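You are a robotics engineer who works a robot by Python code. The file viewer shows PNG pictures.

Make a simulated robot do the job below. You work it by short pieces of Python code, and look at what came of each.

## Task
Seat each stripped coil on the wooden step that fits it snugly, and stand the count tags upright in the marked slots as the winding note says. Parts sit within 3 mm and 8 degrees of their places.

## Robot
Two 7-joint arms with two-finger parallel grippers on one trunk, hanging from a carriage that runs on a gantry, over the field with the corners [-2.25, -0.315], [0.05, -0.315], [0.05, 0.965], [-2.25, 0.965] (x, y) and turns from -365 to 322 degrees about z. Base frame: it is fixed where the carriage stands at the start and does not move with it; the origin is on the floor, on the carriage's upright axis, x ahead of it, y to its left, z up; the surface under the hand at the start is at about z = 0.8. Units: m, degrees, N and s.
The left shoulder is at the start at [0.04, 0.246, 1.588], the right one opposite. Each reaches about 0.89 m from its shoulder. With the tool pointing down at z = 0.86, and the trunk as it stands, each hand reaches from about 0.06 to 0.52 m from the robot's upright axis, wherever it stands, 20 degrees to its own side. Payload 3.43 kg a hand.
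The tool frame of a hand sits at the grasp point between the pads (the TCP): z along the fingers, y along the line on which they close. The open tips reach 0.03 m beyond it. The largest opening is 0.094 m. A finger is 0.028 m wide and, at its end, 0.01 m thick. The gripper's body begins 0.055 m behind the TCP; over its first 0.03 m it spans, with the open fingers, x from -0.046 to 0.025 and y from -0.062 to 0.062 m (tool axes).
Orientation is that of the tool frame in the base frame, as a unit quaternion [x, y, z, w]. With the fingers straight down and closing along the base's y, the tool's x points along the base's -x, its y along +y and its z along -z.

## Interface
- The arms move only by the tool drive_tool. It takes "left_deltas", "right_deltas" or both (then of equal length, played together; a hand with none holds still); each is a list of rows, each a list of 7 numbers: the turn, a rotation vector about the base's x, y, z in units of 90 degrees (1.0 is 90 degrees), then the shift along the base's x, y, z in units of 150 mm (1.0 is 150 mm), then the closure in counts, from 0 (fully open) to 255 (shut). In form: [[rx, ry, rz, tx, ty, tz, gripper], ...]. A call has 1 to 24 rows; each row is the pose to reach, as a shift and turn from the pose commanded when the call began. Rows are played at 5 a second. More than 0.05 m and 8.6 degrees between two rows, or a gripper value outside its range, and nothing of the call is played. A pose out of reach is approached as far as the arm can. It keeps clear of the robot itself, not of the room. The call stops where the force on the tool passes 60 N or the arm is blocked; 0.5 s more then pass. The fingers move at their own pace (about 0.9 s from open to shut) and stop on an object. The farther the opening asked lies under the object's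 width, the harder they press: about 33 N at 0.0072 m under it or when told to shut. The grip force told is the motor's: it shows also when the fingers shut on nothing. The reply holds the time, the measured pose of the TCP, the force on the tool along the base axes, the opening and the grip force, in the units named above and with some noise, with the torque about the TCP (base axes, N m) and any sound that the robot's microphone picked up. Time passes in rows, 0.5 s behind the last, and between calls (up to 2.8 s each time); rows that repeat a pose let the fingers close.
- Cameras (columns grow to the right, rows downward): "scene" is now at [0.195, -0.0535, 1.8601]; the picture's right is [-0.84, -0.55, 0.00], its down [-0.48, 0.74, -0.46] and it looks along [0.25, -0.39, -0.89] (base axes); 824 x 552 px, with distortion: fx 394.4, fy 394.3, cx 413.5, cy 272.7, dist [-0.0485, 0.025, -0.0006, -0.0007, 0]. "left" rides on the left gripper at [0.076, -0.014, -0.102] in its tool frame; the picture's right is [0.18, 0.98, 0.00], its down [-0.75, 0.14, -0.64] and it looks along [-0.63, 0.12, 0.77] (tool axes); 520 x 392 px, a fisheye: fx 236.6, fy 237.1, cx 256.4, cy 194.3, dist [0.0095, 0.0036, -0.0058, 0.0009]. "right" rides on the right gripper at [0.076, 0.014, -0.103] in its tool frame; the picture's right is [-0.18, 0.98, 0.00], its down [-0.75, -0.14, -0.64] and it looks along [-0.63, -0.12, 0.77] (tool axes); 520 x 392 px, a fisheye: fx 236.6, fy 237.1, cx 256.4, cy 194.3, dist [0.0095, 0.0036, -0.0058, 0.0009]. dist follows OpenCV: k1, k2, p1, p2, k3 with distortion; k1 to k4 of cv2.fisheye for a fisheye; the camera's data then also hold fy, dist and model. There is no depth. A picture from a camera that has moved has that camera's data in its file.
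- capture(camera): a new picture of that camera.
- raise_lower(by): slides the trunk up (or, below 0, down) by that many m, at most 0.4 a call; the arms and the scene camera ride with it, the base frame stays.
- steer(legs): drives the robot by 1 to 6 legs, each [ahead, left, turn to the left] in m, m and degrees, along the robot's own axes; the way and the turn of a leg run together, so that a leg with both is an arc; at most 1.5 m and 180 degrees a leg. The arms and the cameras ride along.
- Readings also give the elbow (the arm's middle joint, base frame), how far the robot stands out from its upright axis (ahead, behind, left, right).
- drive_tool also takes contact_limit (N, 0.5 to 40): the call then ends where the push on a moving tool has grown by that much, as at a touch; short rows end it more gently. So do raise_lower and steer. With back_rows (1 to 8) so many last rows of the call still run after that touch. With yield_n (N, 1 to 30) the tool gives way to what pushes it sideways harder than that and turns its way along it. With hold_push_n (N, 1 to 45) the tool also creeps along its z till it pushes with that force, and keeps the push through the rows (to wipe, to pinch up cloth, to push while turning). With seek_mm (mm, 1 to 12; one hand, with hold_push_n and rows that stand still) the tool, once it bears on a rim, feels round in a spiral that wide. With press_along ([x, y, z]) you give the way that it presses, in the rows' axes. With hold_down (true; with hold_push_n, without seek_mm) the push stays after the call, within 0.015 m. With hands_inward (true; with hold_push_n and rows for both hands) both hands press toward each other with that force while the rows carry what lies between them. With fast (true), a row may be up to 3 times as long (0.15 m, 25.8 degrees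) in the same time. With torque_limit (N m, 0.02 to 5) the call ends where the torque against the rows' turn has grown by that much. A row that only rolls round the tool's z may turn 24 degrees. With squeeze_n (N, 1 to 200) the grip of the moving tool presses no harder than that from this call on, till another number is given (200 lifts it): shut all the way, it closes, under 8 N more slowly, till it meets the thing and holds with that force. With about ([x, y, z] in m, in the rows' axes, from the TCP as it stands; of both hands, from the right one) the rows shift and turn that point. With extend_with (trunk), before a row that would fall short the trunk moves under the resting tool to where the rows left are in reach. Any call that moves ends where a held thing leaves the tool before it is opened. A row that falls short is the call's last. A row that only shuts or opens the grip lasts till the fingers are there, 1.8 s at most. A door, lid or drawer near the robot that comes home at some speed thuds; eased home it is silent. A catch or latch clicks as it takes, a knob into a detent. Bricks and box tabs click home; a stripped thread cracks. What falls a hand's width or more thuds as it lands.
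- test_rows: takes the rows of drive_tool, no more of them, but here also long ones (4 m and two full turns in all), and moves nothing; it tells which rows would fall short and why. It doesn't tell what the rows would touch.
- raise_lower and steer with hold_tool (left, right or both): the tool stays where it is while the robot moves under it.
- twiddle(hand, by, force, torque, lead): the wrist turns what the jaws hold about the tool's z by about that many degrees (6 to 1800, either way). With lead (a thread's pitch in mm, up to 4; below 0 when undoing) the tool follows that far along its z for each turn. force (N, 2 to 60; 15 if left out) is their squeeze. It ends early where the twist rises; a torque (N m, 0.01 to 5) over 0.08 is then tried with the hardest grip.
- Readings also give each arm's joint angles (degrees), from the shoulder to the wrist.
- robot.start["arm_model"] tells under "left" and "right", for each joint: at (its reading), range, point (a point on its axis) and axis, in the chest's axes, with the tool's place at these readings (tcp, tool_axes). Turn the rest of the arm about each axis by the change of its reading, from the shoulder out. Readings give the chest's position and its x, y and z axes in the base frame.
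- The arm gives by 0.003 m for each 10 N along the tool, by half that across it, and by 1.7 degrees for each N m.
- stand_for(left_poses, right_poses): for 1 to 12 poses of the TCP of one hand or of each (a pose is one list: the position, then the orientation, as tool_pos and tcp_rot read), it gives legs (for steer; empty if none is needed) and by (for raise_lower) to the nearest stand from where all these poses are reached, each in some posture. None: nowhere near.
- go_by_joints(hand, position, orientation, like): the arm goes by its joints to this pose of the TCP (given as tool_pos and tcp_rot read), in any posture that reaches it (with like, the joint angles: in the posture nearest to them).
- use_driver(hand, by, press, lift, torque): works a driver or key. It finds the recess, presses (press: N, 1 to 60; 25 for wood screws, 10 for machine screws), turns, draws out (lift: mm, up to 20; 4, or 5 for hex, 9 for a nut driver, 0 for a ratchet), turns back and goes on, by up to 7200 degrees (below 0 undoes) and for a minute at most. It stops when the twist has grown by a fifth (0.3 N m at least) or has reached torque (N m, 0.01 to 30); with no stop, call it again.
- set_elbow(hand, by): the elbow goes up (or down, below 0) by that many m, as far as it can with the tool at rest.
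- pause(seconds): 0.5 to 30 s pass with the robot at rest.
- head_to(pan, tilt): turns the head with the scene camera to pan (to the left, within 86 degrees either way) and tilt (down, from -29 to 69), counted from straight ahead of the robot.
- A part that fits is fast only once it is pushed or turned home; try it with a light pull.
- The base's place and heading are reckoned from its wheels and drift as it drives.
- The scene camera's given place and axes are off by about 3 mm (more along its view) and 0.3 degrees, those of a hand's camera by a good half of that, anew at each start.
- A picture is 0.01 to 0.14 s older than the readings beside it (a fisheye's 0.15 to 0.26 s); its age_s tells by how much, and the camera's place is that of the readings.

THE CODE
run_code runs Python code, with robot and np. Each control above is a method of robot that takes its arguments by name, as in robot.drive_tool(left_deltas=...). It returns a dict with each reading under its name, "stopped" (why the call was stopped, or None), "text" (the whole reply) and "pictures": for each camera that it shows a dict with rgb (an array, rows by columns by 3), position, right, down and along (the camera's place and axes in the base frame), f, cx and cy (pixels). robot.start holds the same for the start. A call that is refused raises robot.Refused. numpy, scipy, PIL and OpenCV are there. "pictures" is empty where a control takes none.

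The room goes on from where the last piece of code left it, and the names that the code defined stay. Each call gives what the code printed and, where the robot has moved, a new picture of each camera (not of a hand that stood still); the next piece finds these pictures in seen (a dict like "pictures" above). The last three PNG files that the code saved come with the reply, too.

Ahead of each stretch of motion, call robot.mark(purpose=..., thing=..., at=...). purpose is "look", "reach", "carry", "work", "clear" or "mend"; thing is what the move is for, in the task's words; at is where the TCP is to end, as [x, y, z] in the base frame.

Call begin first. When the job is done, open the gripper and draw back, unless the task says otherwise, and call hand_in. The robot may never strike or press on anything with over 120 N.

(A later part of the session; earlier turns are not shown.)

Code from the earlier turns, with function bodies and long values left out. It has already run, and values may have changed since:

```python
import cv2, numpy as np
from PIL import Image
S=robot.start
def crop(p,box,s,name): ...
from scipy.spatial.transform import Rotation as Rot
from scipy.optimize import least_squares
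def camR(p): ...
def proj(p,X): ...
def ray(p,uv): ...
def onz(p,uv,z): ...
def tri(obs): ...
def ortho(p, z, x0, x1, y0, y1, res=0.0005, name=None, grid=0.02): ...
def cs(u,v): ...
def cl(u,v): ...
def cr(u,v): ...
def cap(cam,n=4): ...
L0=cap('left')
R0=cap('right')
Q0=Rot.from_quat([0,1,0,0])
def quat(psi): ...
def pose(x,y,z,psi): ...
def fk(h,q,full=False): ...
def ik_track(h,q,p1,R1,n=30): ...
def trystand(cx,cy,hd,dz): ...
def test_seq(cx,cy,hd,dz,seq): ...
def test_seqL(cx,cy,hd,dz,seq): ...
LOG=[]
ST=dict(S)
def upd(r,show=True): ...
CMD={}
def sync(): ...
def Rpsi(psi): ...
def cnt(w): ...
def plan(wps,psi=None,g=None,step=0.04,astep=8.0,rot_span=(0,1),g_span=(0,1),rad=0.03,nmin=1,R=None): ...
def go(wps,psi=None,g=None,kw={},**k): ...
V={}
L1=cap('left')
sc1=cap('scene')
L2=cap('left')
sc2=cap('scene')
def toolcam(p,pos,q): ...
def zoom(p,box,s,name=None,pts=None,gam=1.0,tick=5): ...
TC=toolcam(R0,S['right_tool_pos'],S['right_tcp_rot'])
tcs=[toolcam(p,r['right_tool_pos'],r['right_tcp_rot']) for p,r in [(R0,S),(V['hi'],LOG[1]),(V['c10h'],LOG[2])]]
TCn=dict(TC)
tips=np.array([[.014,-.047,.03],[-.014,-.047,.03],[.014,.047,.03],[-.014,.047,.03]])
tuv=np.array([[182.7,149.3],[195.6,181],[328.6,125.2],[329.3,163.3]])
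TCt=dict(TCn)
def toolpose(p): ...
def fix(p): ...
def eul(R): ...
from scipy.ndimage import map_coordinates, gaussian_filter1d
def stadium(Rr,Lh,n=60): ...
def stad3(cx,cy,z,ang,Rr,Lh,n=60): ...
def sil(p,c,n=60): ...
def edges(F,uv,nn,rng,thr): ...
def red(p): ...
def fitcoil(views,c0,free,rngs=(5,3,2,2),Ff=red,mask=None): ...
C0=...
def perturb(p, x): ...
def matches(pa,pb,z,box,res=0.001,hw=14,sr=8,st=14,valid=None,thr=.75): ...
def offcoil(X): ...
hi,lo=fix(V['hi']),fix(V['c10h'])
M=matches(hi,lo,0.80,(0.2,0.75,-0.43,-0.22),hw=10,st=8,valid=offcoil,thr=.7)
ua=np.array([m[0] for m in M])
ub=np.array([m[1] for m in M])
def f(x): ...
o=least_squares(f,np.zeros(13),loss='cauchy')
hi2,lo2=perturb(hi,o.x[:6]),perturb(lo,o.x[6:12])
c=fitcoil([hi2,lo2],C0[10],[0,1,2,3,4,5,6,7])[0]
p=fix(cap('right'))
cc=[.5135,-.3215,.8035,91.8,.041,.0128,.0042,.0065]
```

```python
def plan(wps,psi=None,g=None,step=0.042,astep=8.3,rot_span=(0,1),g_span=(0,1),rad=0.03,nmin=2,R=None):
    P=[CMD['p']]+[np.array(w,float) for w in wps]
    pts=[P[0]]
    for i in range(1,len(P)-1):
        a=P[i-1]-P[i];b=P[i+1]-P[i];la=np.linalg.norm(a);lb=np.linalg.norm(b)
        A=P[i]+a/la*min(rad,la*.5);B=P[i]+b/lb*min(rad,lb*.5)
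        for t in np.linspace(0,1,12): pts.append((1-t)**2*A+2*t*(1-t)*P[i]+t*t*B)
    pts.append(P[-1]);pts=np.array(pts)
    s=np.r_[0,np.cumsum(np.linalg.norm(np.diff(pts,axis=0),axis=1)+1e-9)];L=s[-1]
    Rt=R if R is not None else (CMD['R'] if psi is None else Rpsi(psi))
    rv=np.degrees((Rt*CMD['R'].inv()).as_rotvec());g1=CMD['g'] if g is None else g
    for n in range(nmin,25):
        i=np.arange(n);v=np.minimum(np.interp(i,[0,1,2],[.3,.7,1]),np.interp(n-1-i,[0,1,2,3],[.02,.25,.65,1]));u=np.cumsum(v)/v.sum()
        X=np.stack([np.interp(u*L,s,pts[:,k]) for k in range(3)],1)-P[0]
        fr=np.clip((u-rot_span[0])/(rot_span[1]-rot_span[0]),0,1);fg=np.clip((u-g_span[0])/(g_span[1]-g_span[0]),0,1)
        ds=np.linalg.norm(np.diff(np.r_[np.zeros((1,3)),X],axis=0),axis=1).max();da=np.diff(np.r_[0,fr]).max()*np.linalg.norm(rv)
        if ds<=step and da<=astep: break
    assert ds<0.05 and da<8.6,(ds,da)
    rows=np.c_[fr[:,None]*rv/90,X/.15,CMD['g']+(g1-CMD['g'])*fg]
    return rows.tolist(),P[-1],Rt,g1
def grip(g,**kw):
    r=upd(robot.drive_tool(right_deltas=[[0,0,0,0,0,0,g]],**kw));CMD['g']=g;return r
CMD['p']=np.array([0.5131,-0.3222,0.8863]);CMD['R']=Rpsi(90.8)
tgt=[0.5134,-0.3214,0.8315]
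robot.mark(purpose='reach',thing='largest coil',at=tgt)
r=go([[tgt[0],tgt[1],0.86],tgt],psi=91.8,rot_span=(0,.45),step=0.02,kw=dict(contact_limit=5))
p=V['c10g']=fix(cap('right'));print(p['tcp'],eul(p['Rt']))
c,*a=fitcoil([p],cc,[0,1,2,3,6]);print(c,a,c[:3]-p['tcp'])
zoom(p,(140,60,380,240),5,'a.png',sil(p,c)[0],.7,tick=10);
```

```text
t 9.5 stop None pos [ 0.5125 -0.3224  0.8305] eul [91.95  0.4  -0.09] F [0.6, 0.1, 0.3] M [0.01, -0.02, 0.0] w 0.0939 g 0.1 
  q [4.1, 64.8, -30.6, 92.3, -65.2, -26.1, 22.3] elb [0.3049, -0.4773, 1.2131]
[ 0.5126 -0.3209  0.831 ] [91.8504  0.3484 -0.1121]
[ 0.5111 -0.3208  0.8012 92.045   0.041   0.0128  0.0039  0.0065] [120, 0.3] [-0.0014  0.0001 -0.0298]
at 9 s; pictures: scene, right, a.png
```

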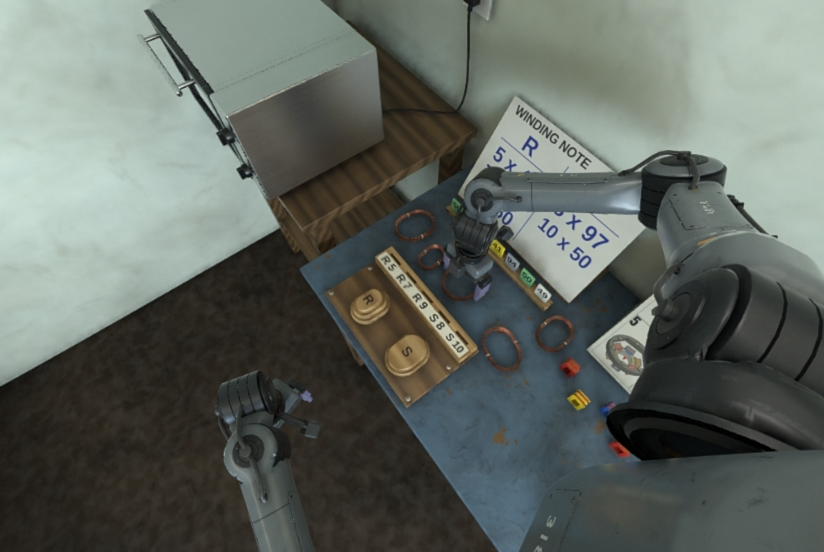

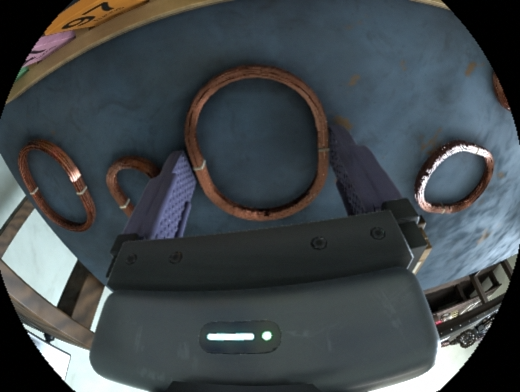

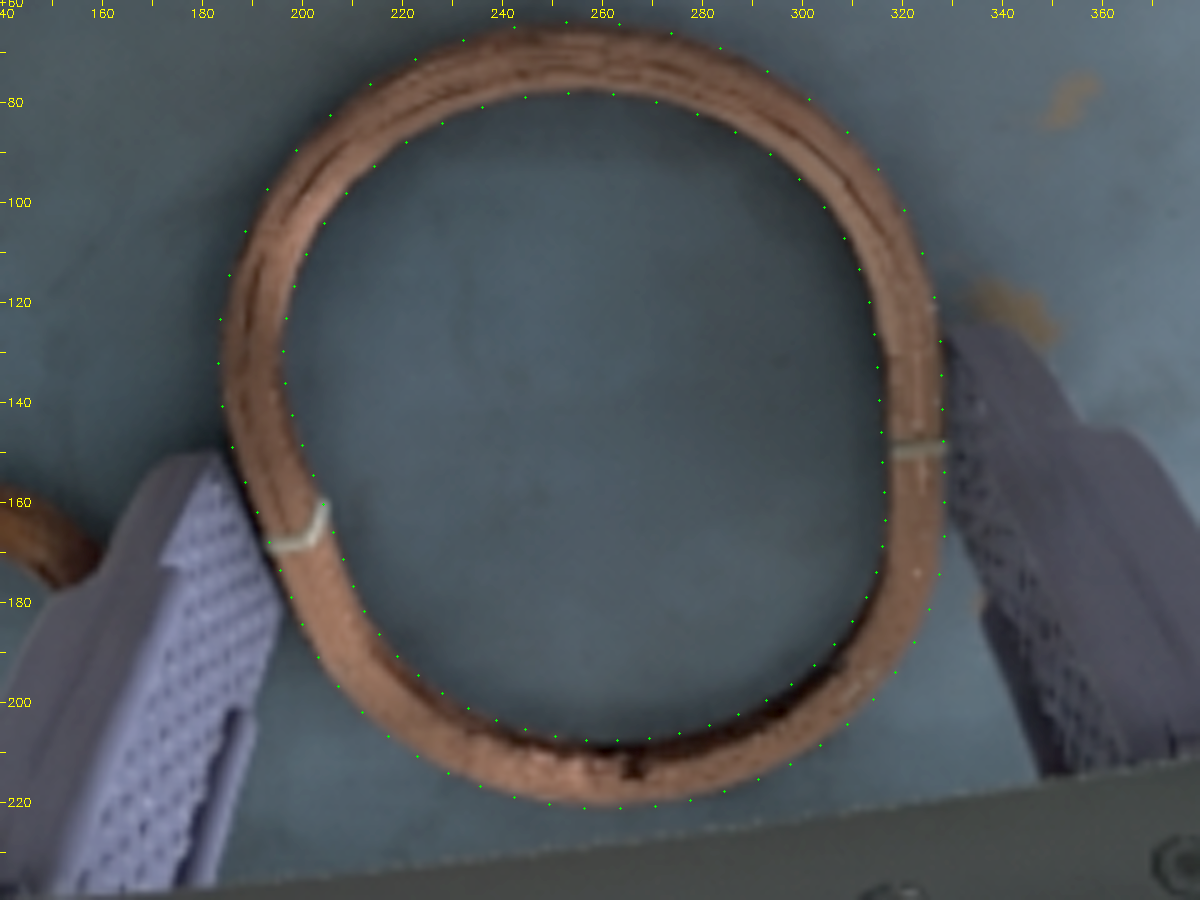

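```python
tgt=CMD['p']+[-0.0007,0,-0.005]
robot.mark(purpose='reach',thing='largest coil',at=list(tgt))
keepR=CMD['R']
r=go([tgt],step=0.0012,kw=dict(contact_limit=3));CMD['R']=keepR
p=V['c10g2']=fix(cap('right'));print(p['tcp'],eul(p['Rt']),p['age_s'])
c,*a=fitcoil([p],cc,[0,1,2,3,6]);print(c,a,c[:3]-p['tcp'])
zoom(p,(140,60,380,240),5,'a.png',sil(p,c)[0],.7,tick=10);
```

```text
t 10.7 stop stopped in row 3 (right hand): the force on the tool changed by as much as was asked; the commanded pose now lies on the row's line, as far along as the tool got pos [ 0.5125 -0.3202  0.8293] eul [91.94  0.24 -0.09] F [0.5, -0.3, 0.0] M [0.03, -0.02, -0.01] w 0.0939 g 0.0 
  q [4.2, 64.7, -30.6, 92.2, -65.2, -26.2, 22.2] elb [0.3049, -0.4773, 1.2131]
time: 10.7
left_tool_pos: [0.4813, 0.161, 0.8453]
left_tcp_rot: [-0.174, 0.985, 0.001, 0.0]
left_wrist_force: [-0.6, -0.2, 0.4]
left_moment: [-0.02, -0.01, 0.01]
left_width: 0.0939
left_finger_force: 0.1
left_joint angles: [14.9, -8.5, -28.4, 74.8, -5.6, -91.9, 35.2]
left_elbow: [0.1258, 0.2285, 1.0552]
right_tool_pos: [0.5125, -0.3202, 0.8293]
right_tcp_rot: [0.719, -0.695, -0.001, 0.002]
right_wrist_force: [0.5, -0.3, 0.0]
right_moment: [0.03, -0.02, -0.01]
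right_width: 0.0939
right_finger_force: 0.0
right_joint angles: [4.2, 64.7, -30.6, 92.2, -65.2, -26.2, 22.2]
right_elbow: [0.3049, -0.4773, 1.2131]
right joints allow a turn about the tool's z of: [160.0, -200.0]
trunk travel left (down, up): [-0.522, 0.259]
robot x, y, heading: [0.0438, 0.0082, 19.9]
stands out: [0.517, 0.094, 0.311, 0.62]
chest position: [0.0436, 0.007, 1.3697]
chest axes: [[0.9403, 0.3403, 0.0], [-0.3403, 0.9403, 0.0], [0.0, 0.0, 1.0]]
head pan, tilt: [-56.8, 62.3]
stopped in row 3 (right hand): the force on the tool changed by as much as was asked; the commanded pose now lies on the row's line, as far along as the tool got
[ 0.515  -0.3194  0.8306] [91.8125  0.2289 -0.0272] 0.235
[ 0.5134 -0.3191  0.8038 91.9829  0.041   0.0128  0.0039  0.0065] [120, 0.36] [-0.0016  0.0003 -0.0269]
at 11 s; pictures: scene, a.png
```

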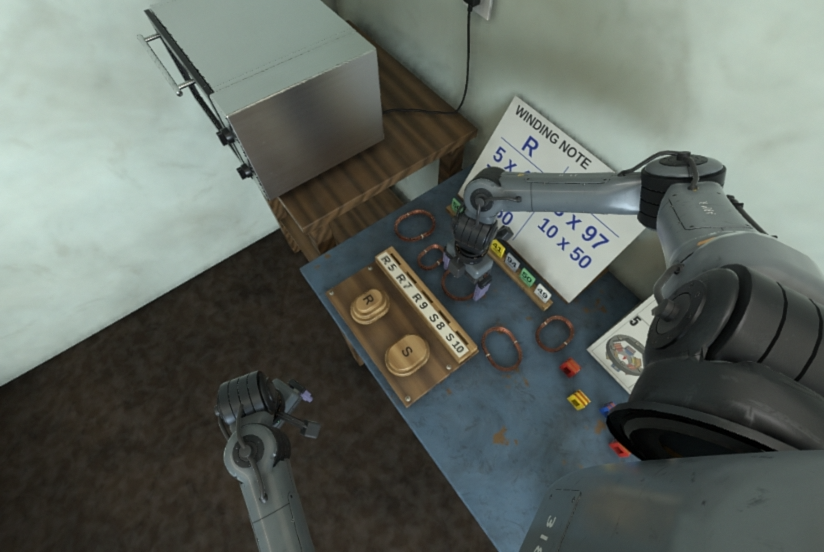

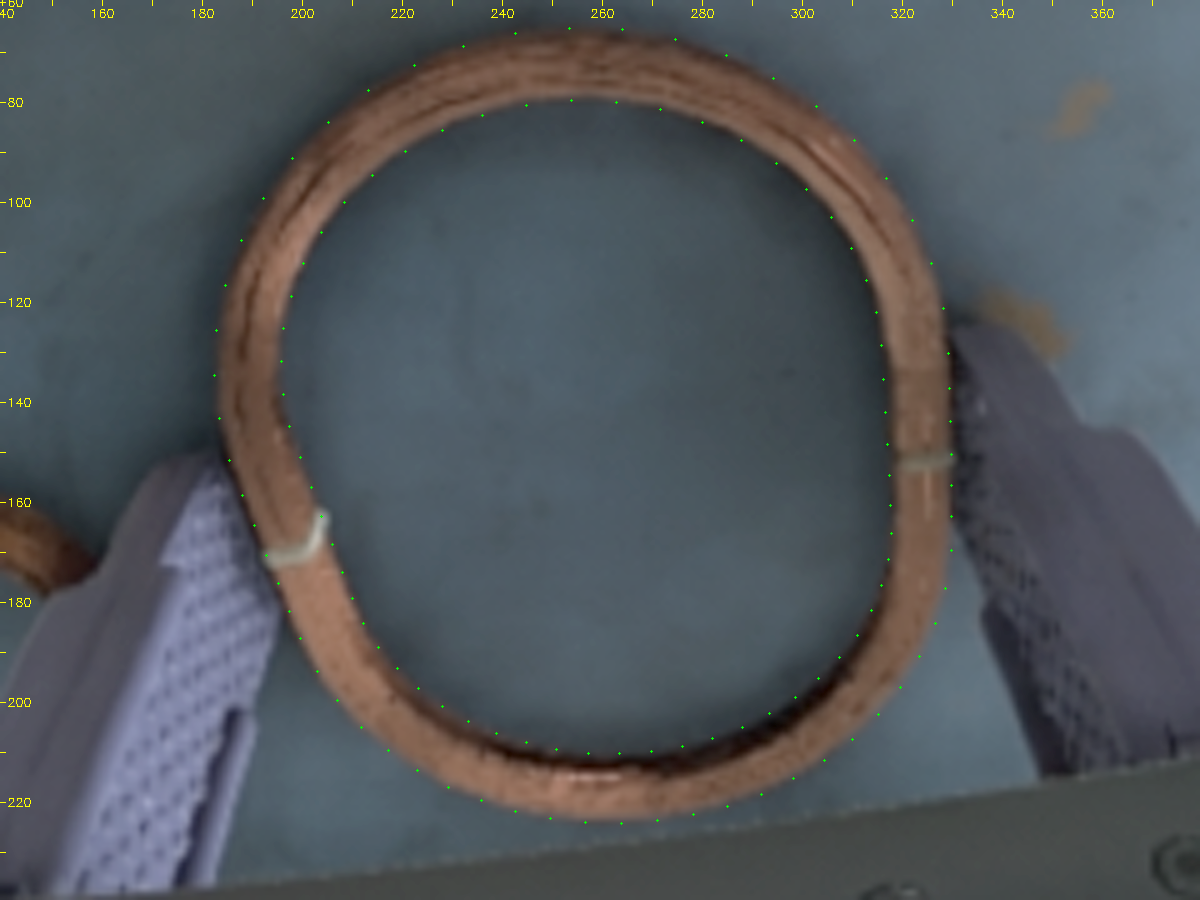

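```python
CMD['p']=np.array([0.5131,-0.3210,0.8295])
r=grip(255,squeeze_n=15)
p=V['c10c']=fix(cap('right'));print(p['tcp'],eul(p['Rt']),p['age_s'])
c,*a=fitcoil([p],cc,[0,1,2,3,6]);print(c,a,c[:3]-p['tcp'])
zoom(p,(140,60,380,240),5,'a.png',sil(p,c)[0],.7,tick=10);
sc3=cap('scene')
zoom(sc3,(320,240,490,410),7,'b.png',None,.9,tick=10);
zoom(L1,(20,0,170,130),8,'c.png',None,.8,tick=10);
```

```text
t 11.5 stop None pos [ 0.5119 -0.3214  0.8296] eul [92.11  0.24 -0.09] F [-0.5, -0.3, -0.1] M [-0.02, 0.0, 0.01] w 0.089 g 12.9 
  q [4.0, 64.8, -30.6, 92.3, -65.1, -26.1, 22.2] elb [0.3038, -0.4779, 1.2115]
[ 0.5136 -0.3225  0.8307] [91.8729  0.3139 -0.041 ] 0.222
[ 0.5136 -0.3211  0.8036 92.3286  0.041   0.0128  0.0039  0.0065] [120, 0.3] [-0.      0.0013 -0.0271]
at 12 s; pictures: scene, right, a.png, b.png, c.png
```

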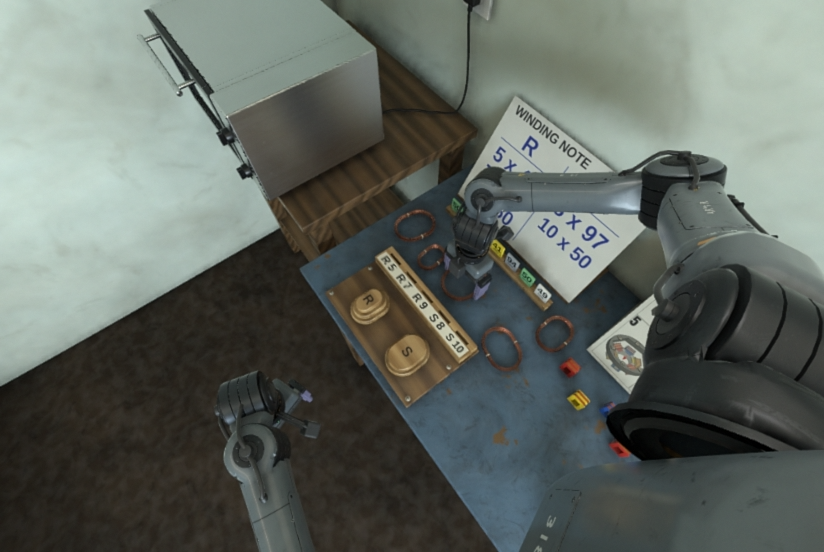

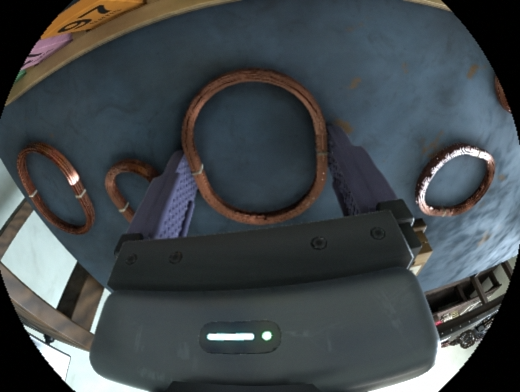

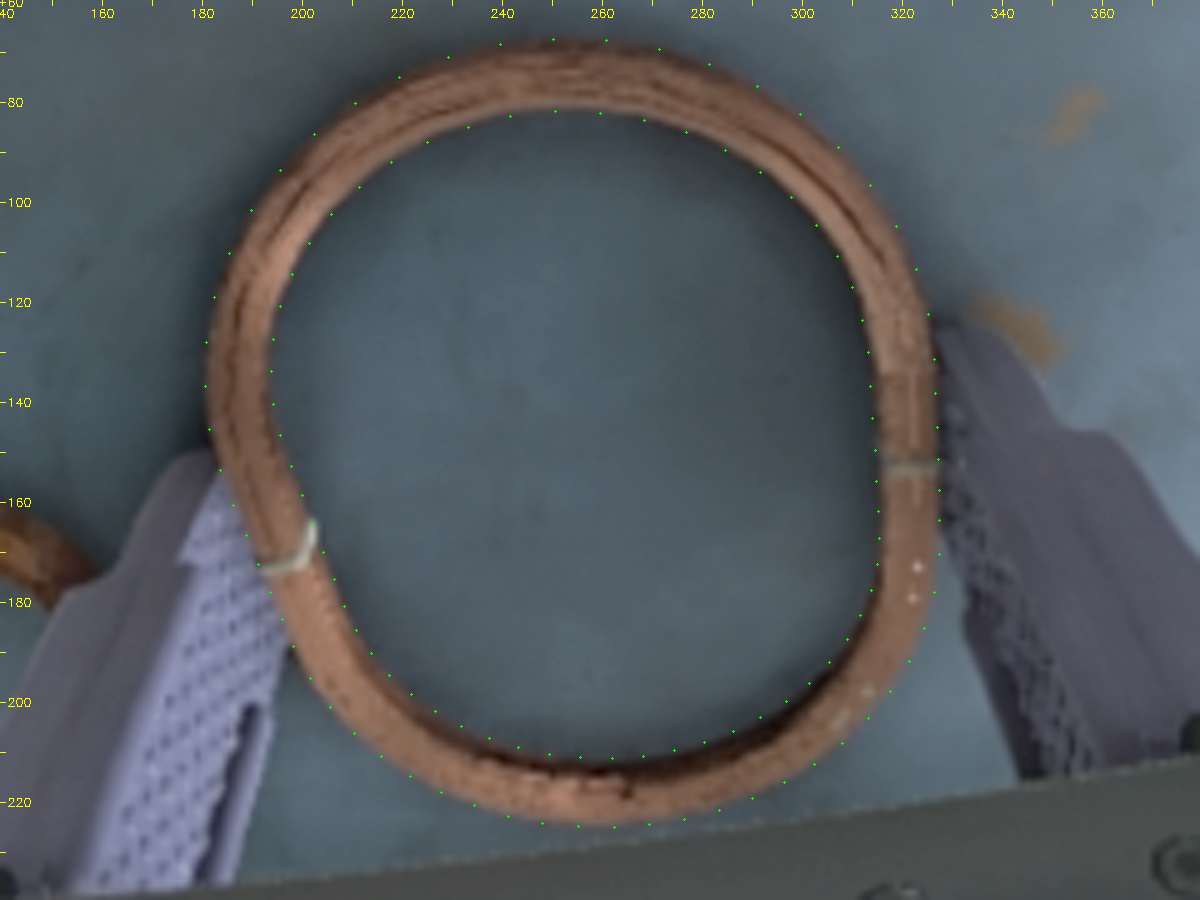

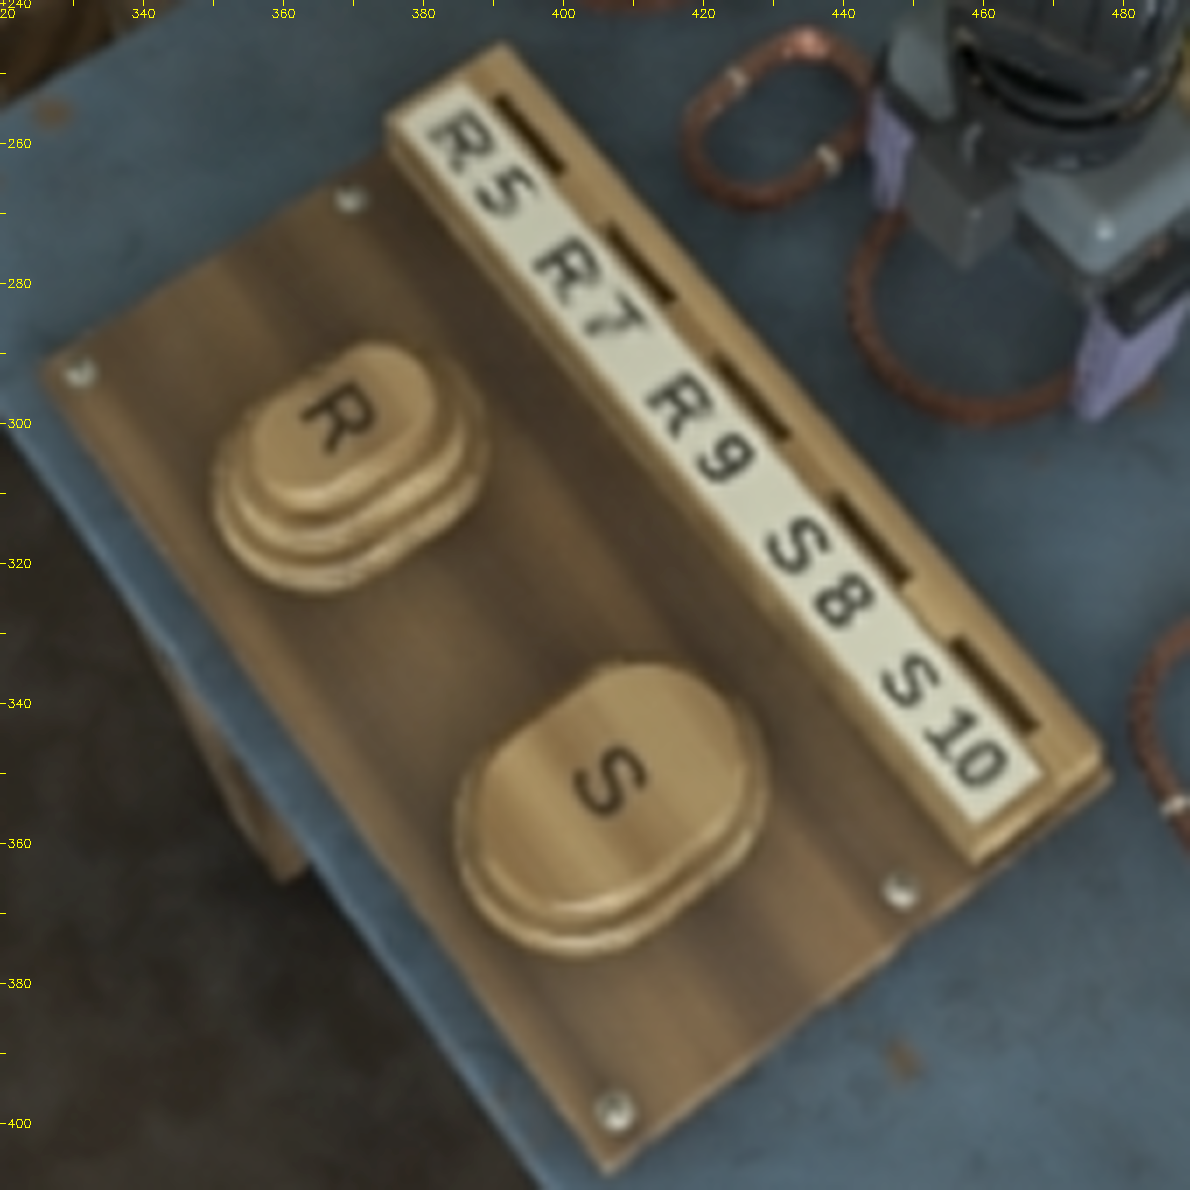

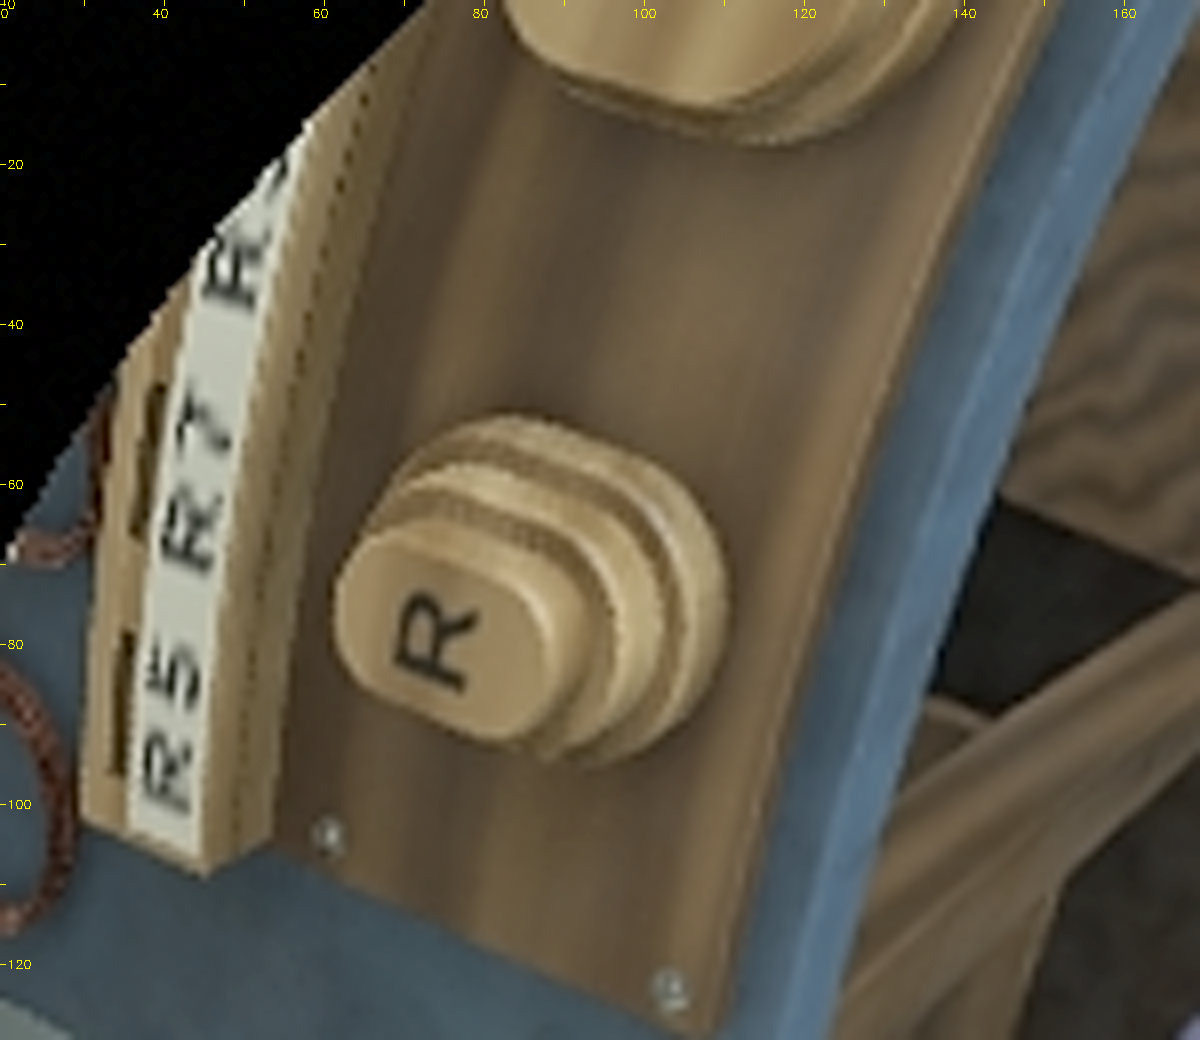

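```python
def zp(box,s,u,v): return np.array([box[0]+(u+.5)/s-.5,box[1]+(v+.5)/s-.5])
h_=lambda u,v:zp((60,0),3,u,v);s3=lambda u,v:zp((320,240),7,u,v);l1=lambda u,v:zp((20,0),8,u,v)
print('S',tri([(hi2,h_(748,548)),(sc3,s3(609,780)),(L0,cl(933,313))]))
print('R',tri([(hi2,h_(540,590)),(sc3,s3(340,415)),(L1,l1(437,640))]))
print('slot R7',tri([(hi2,h_(509,431)),(sc3,s3(641,264)),(L1,l1(148,461)),(L0,cl(611,693))]))
print('slot S8',tri([(hi2,h_(712,397)),(sc3,s3(871,539)),(L0,cl(586,347))]))
print('screw far',tri([(hi2,h_(458,622)),(sc3,s3(81,372)),(L1,l1(670,989))]))
print('screw far2',tri([(hi2,h_(408,510)),(sc3,s3(349,200)),(L1,l1(328,835))]))
pts=[stad3(.4445,-.105,z,90,Rr,.0128)[0] for z,Rr in[(.838,.029),(.824,.0365),(.810,.0365)]]
zoom(L0,(145,20,240,100),10,'a.png',proj(L0,np.array(pts)),.8);zoom(hi2,(280,145,340,205),12,'b.png',proj(hi2,np.array(pts)),.7);
```

```text
S (array([ 0.4457, -0.1046,  0.8363]), [array([ 0.7, -0.6]), array([-1.5,  0.1]), array([-1.3, -0.2])])
R (array([ 0.587 , -0.1053,  0.8492]), [array([ 0.4, -0.7]), array([-1.2,  0. ]), array([-0.8, -0.4])])
slot R7 (array([ 0.5808, -0.2161,  0.8326]), [array([ 0.7, -1.1]), array([-1.8, -0. ]), array([-0.4, -0.5]), array([-0.7, -0. ])])
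slot S8 (array([ 0.4599, -0.2164,  0.8326]), [array([ 0.7, -0.9]), array([-1.6, -0. ]), array([-1. , -0.4])])
screw far (array([ 0.6684, -0.0516,  0.8088]), [array([ 0. , -0.4]), array([-1.1,  0.2]), array([-0.8, -0.6])])
screw far2 (array([ 0.6695, -0.1597,  0.8091]), [array([ 0.8, -0.8]), array([-1. , -0.2]), array([-0.6,  0.1])])
at 12 s; pictures: a.png, b.png
```

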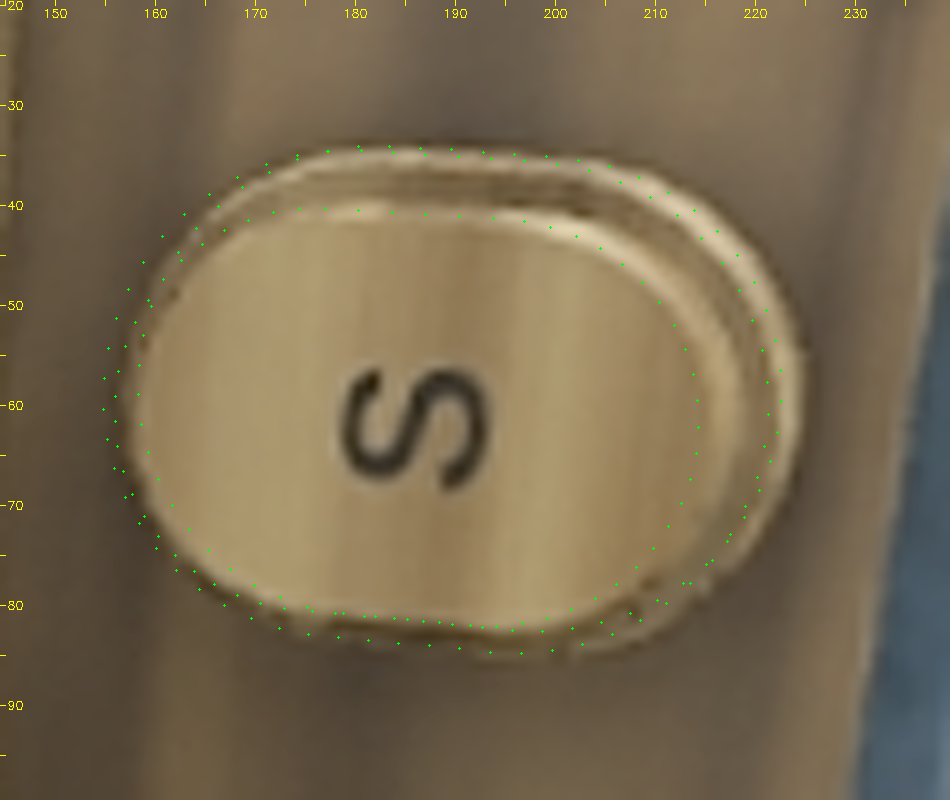

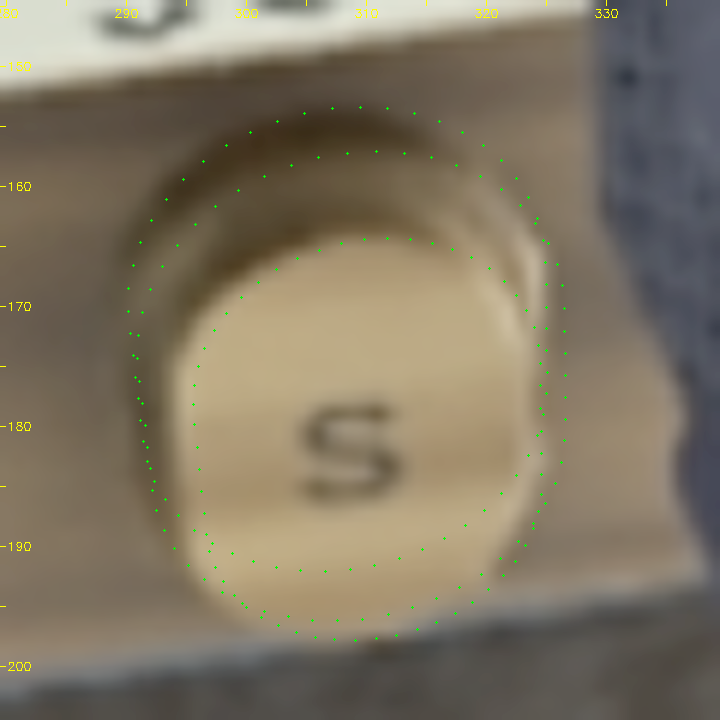

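```python
robot.mark(purpose='carry',thing='largest coil to the lower S step',at=[0.4457,-0.106,0.84])
r=go([[0.513,-0.321,0.90],[0.4457,-0.106,0.90],[0.4457,-0.106,0.878]],psi=90,rot_span=(.2,.8))
p=V['c10s']=fix(cap('right'));print(p['tcp'],eul(p['Rt']),p['age_s'])
zoom(p,(140,40,380,240),5,'a.png',None,.7,tick=10);
```

```text
t 14.2 stop None pos [ 0.4451 -0.1054  0.8793] eul [90.24  0.    0.16] F [0.2, 0.2, -1.1] M [0.02, -0.01, 0.02] w 0.0891 g 12.7 
  q [50.7, 52.0, -84.4, 111.4, -73.0, -31.0, 73.0] elb [0.4235, -0.3815, 1.2233]
[ 0.4467 -0.105   0.8797] [90.2847  0.1977 -0.0063] 0.219
at 14 s; pictures: scene, right, a.png
```

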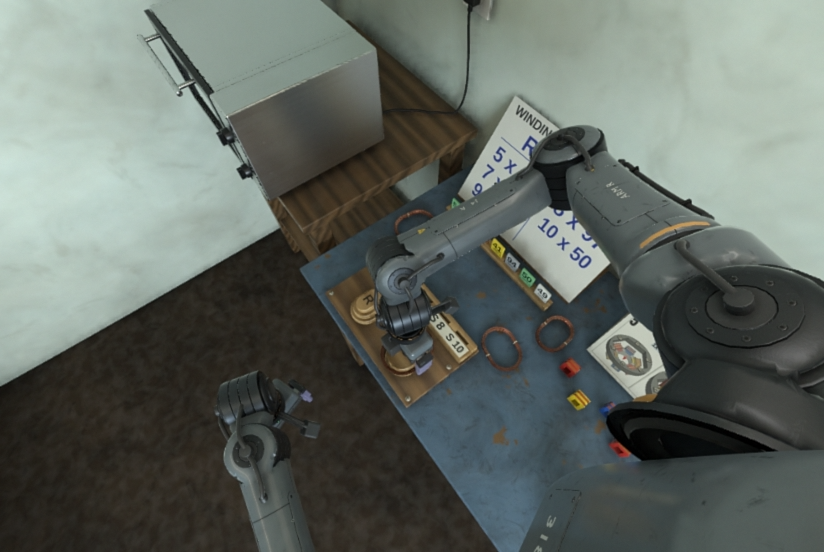

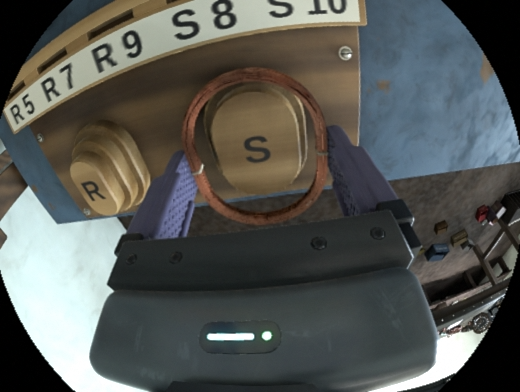

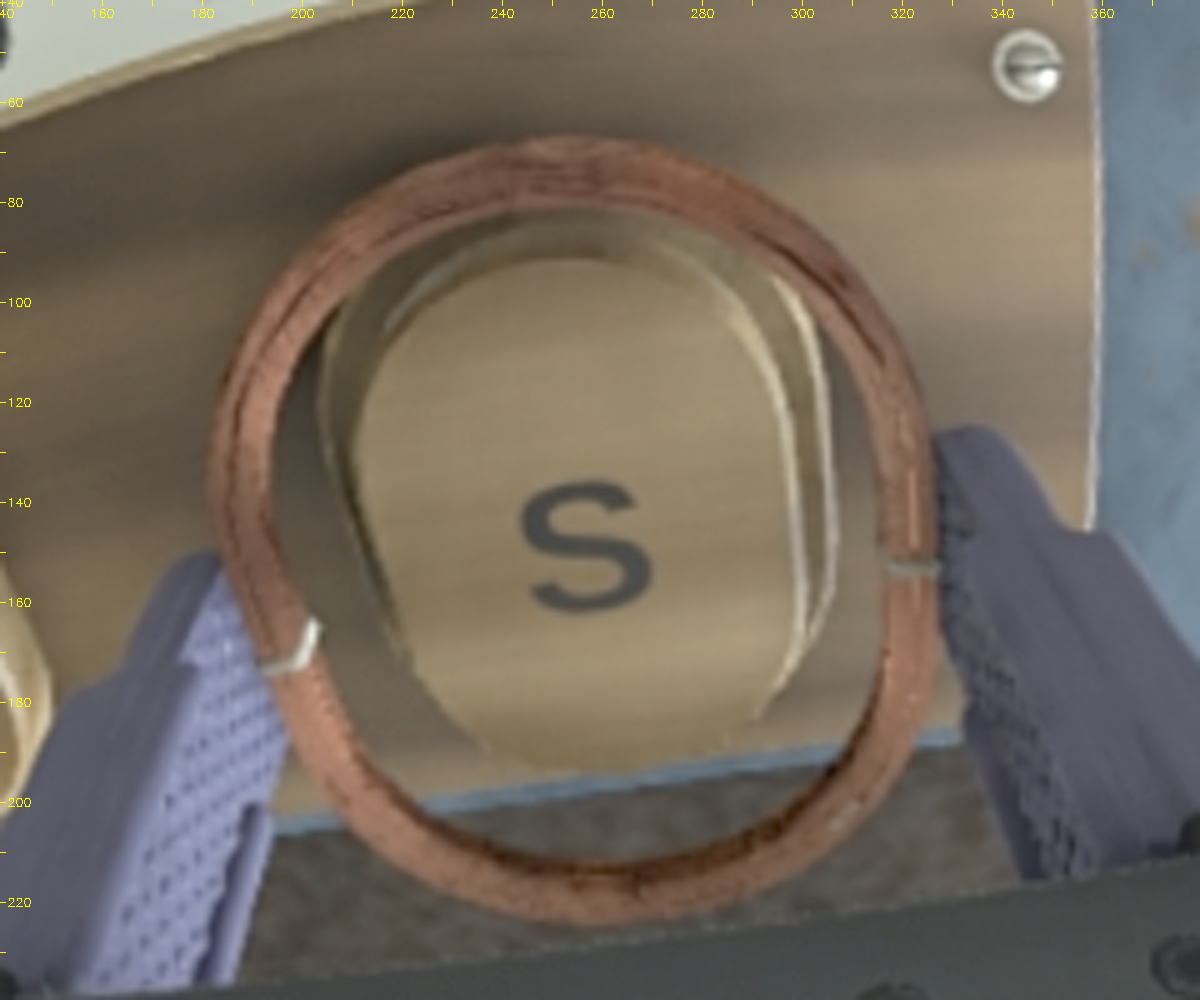

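```python
p=V['c10s']
def enh(im,lo=1,hi=99):
    a,b=np.percentile(im,[lo,hi]);return np.clip((im.astype(float)-a)/(b-a)*255,0,255).astype(np.uint8)
def ortho_ov(p,z,cx,cy,half,curves,name=None,res=0.00015):
    box=(cx-half,cx+half,cy-half,cy+half);im=enh(ortho(p,z,*box,res=res,grid=0.01))
    for X in curves:
        Y=onz(p,proj(p,X),z)
        for x,y,_ in Y: cv2.circle(im,(int(round((box[1]-x)/res)),int(round((y-box[2])/res))),1,(0,255,0),-1)
    if name: Image.fromarray(im).save(name)
    return im
a_=lambda u,v:zp((140,40),5,u,v)
print('S',tri([(hi2,h_(748,548)),(p,a_(586,547)),(L0,cl(933,313))]),onz(p,a_(586,547),.836))
print('screw',tri([(sc3,s3(900,890)),(p,a_(1027,66)),(L0,cl(805,52))]))
ortho_ov(p,0.836,0.446,-0.105,0.07,[stad3(.446,-.105,.836,90,.029,.0128)[0]],'a.png');
ortho_ov(p,0.822,0.446,-0.105,0.07,[stad3(.446,-.105,.822,90,.0365,.0128)[0]],'b.png');
ortho(p,0.808,0.34,0.70,-0.25,-0.0,res=0.0003,name='c.png');
```

```text
S (array([ 0.4468, -0.1025,  0.8359]), [array([0.2, 0.2]), array([ 0.6, -1.1]), array([0.1, 0.6])]) [ 0.4474 -0.1018  0.836 ]
screw (array([ 0.3716, -0.1589,  0.8074]), [array([-1.5,  0.4]), array([ 1.2, -2.7]), array([-0.7, -0.2])])
at 14 s; pictures: a.png, b.png, c.png
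```

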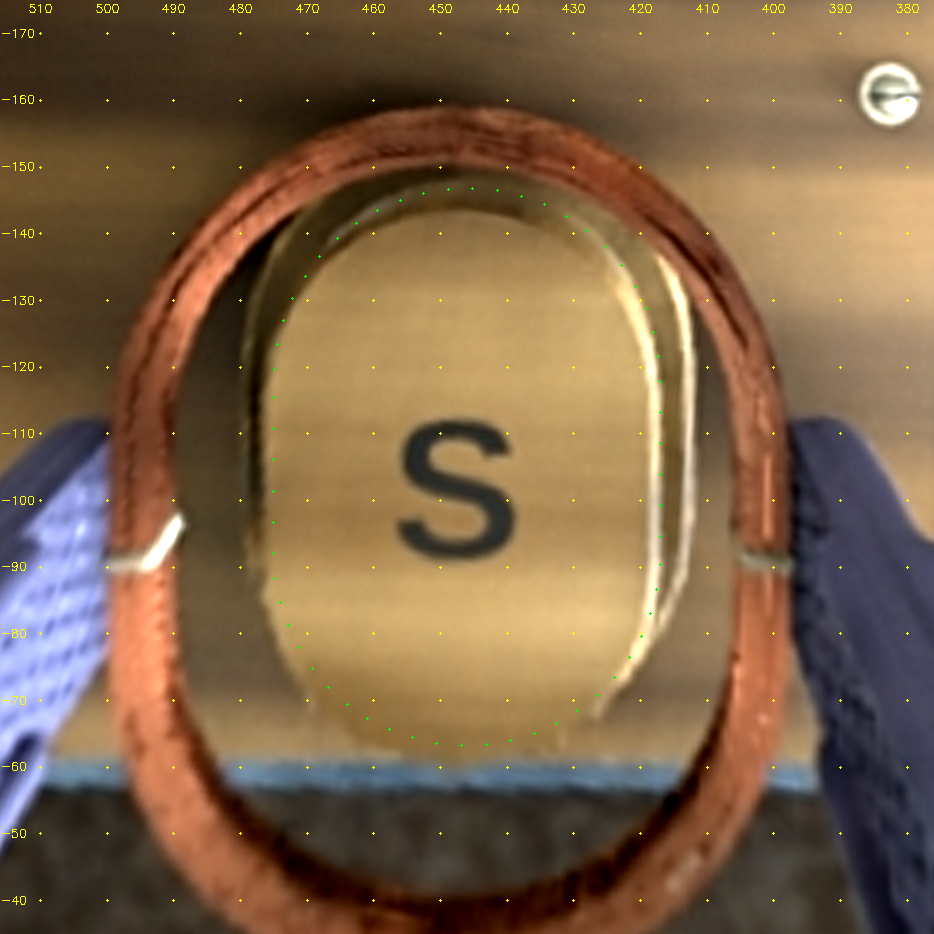

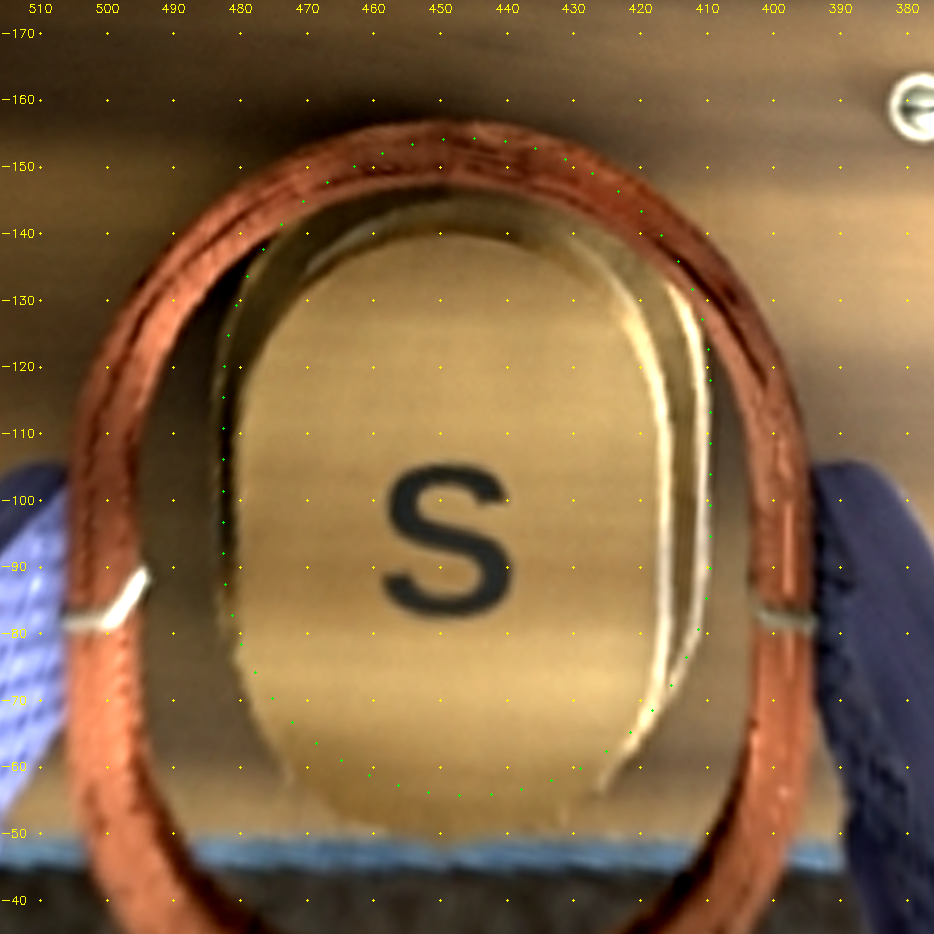

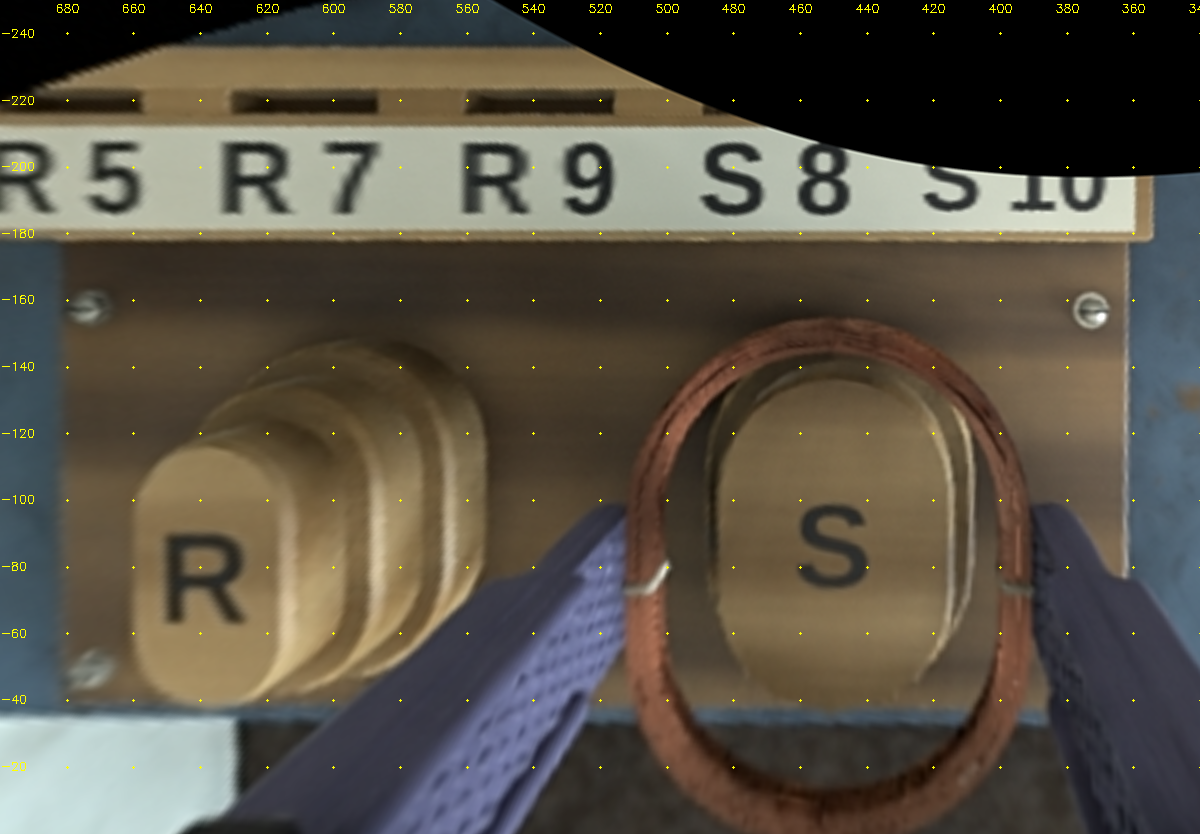

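```python
def go(wps,psi=None,g=None,kw={},**k):
    p0=CMD['p'].copy();rows,p,Rt,g1=plan(wps,psi,g,**k)
    r=upd(robot.drive_tool(right_deltas=rows,**kw))
    CMD.update(p=p,R=Rt,g=g1)
    ex=[l for l in r['text'].split('\n') if not l.startswith(('time','left_','right_','right joints','trunk','robot x','stands','chest','head','stopped in'))]
    if ex: print(ex)
    if r['stopped']:
        CMD['p']=np.r_[p[:2],ST['right_tool_pos'][2]-0.0007]
        if np.linalg.norm(CMD['p']-ST['right_tool_pos'])>0.004: sync();print('synced')
    return r
tgt=[0.4460,-0.1052,0.8385]
robot.mark(purpose='carry',thing='largest coil to the lower S step',at=tgt)
r=go([[tgt[0],tgt[1],0.868],tgt],psi=89.7,rot_span=(0,.3),step=0.008,kw=dict(contact_limit=5))
p=V['c10d']=fix(cap('right'));print(p['tcp'],eul(p['Rt']),p['age_s'])
zoom(p,(140,40,380,240),5,'a.png',None,.7,tick=10);
zoom(cap('scene'),(320,270,490,410),7,'b.png',None,.9,tick=10);
```

```text
t 16.6 stop stopped in row 9 (right hand): the force on the tool changed by as much as was asked; the commanded pose now lies on the row's line, as far along as the tool got pos [ 0.4462 -0.1059  0.841 ] eul [89.92  0.16  0.  ] F [-0.6, -0.2, 0.2] M [0.0, 0.02, 0.0] w 0.0891 g 13.0 
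  q [47.4, 50.1, -85.5, 105.7, -67.2, -32.7, 67.7] elb [0.4136, -0.3758, 1.2077]
[ 0.4464 -0.1049  0.8427] [89.7683  0.3242  0.0492] 0.242
at 17 s; pictures: scene, right, a.png, b.png
```

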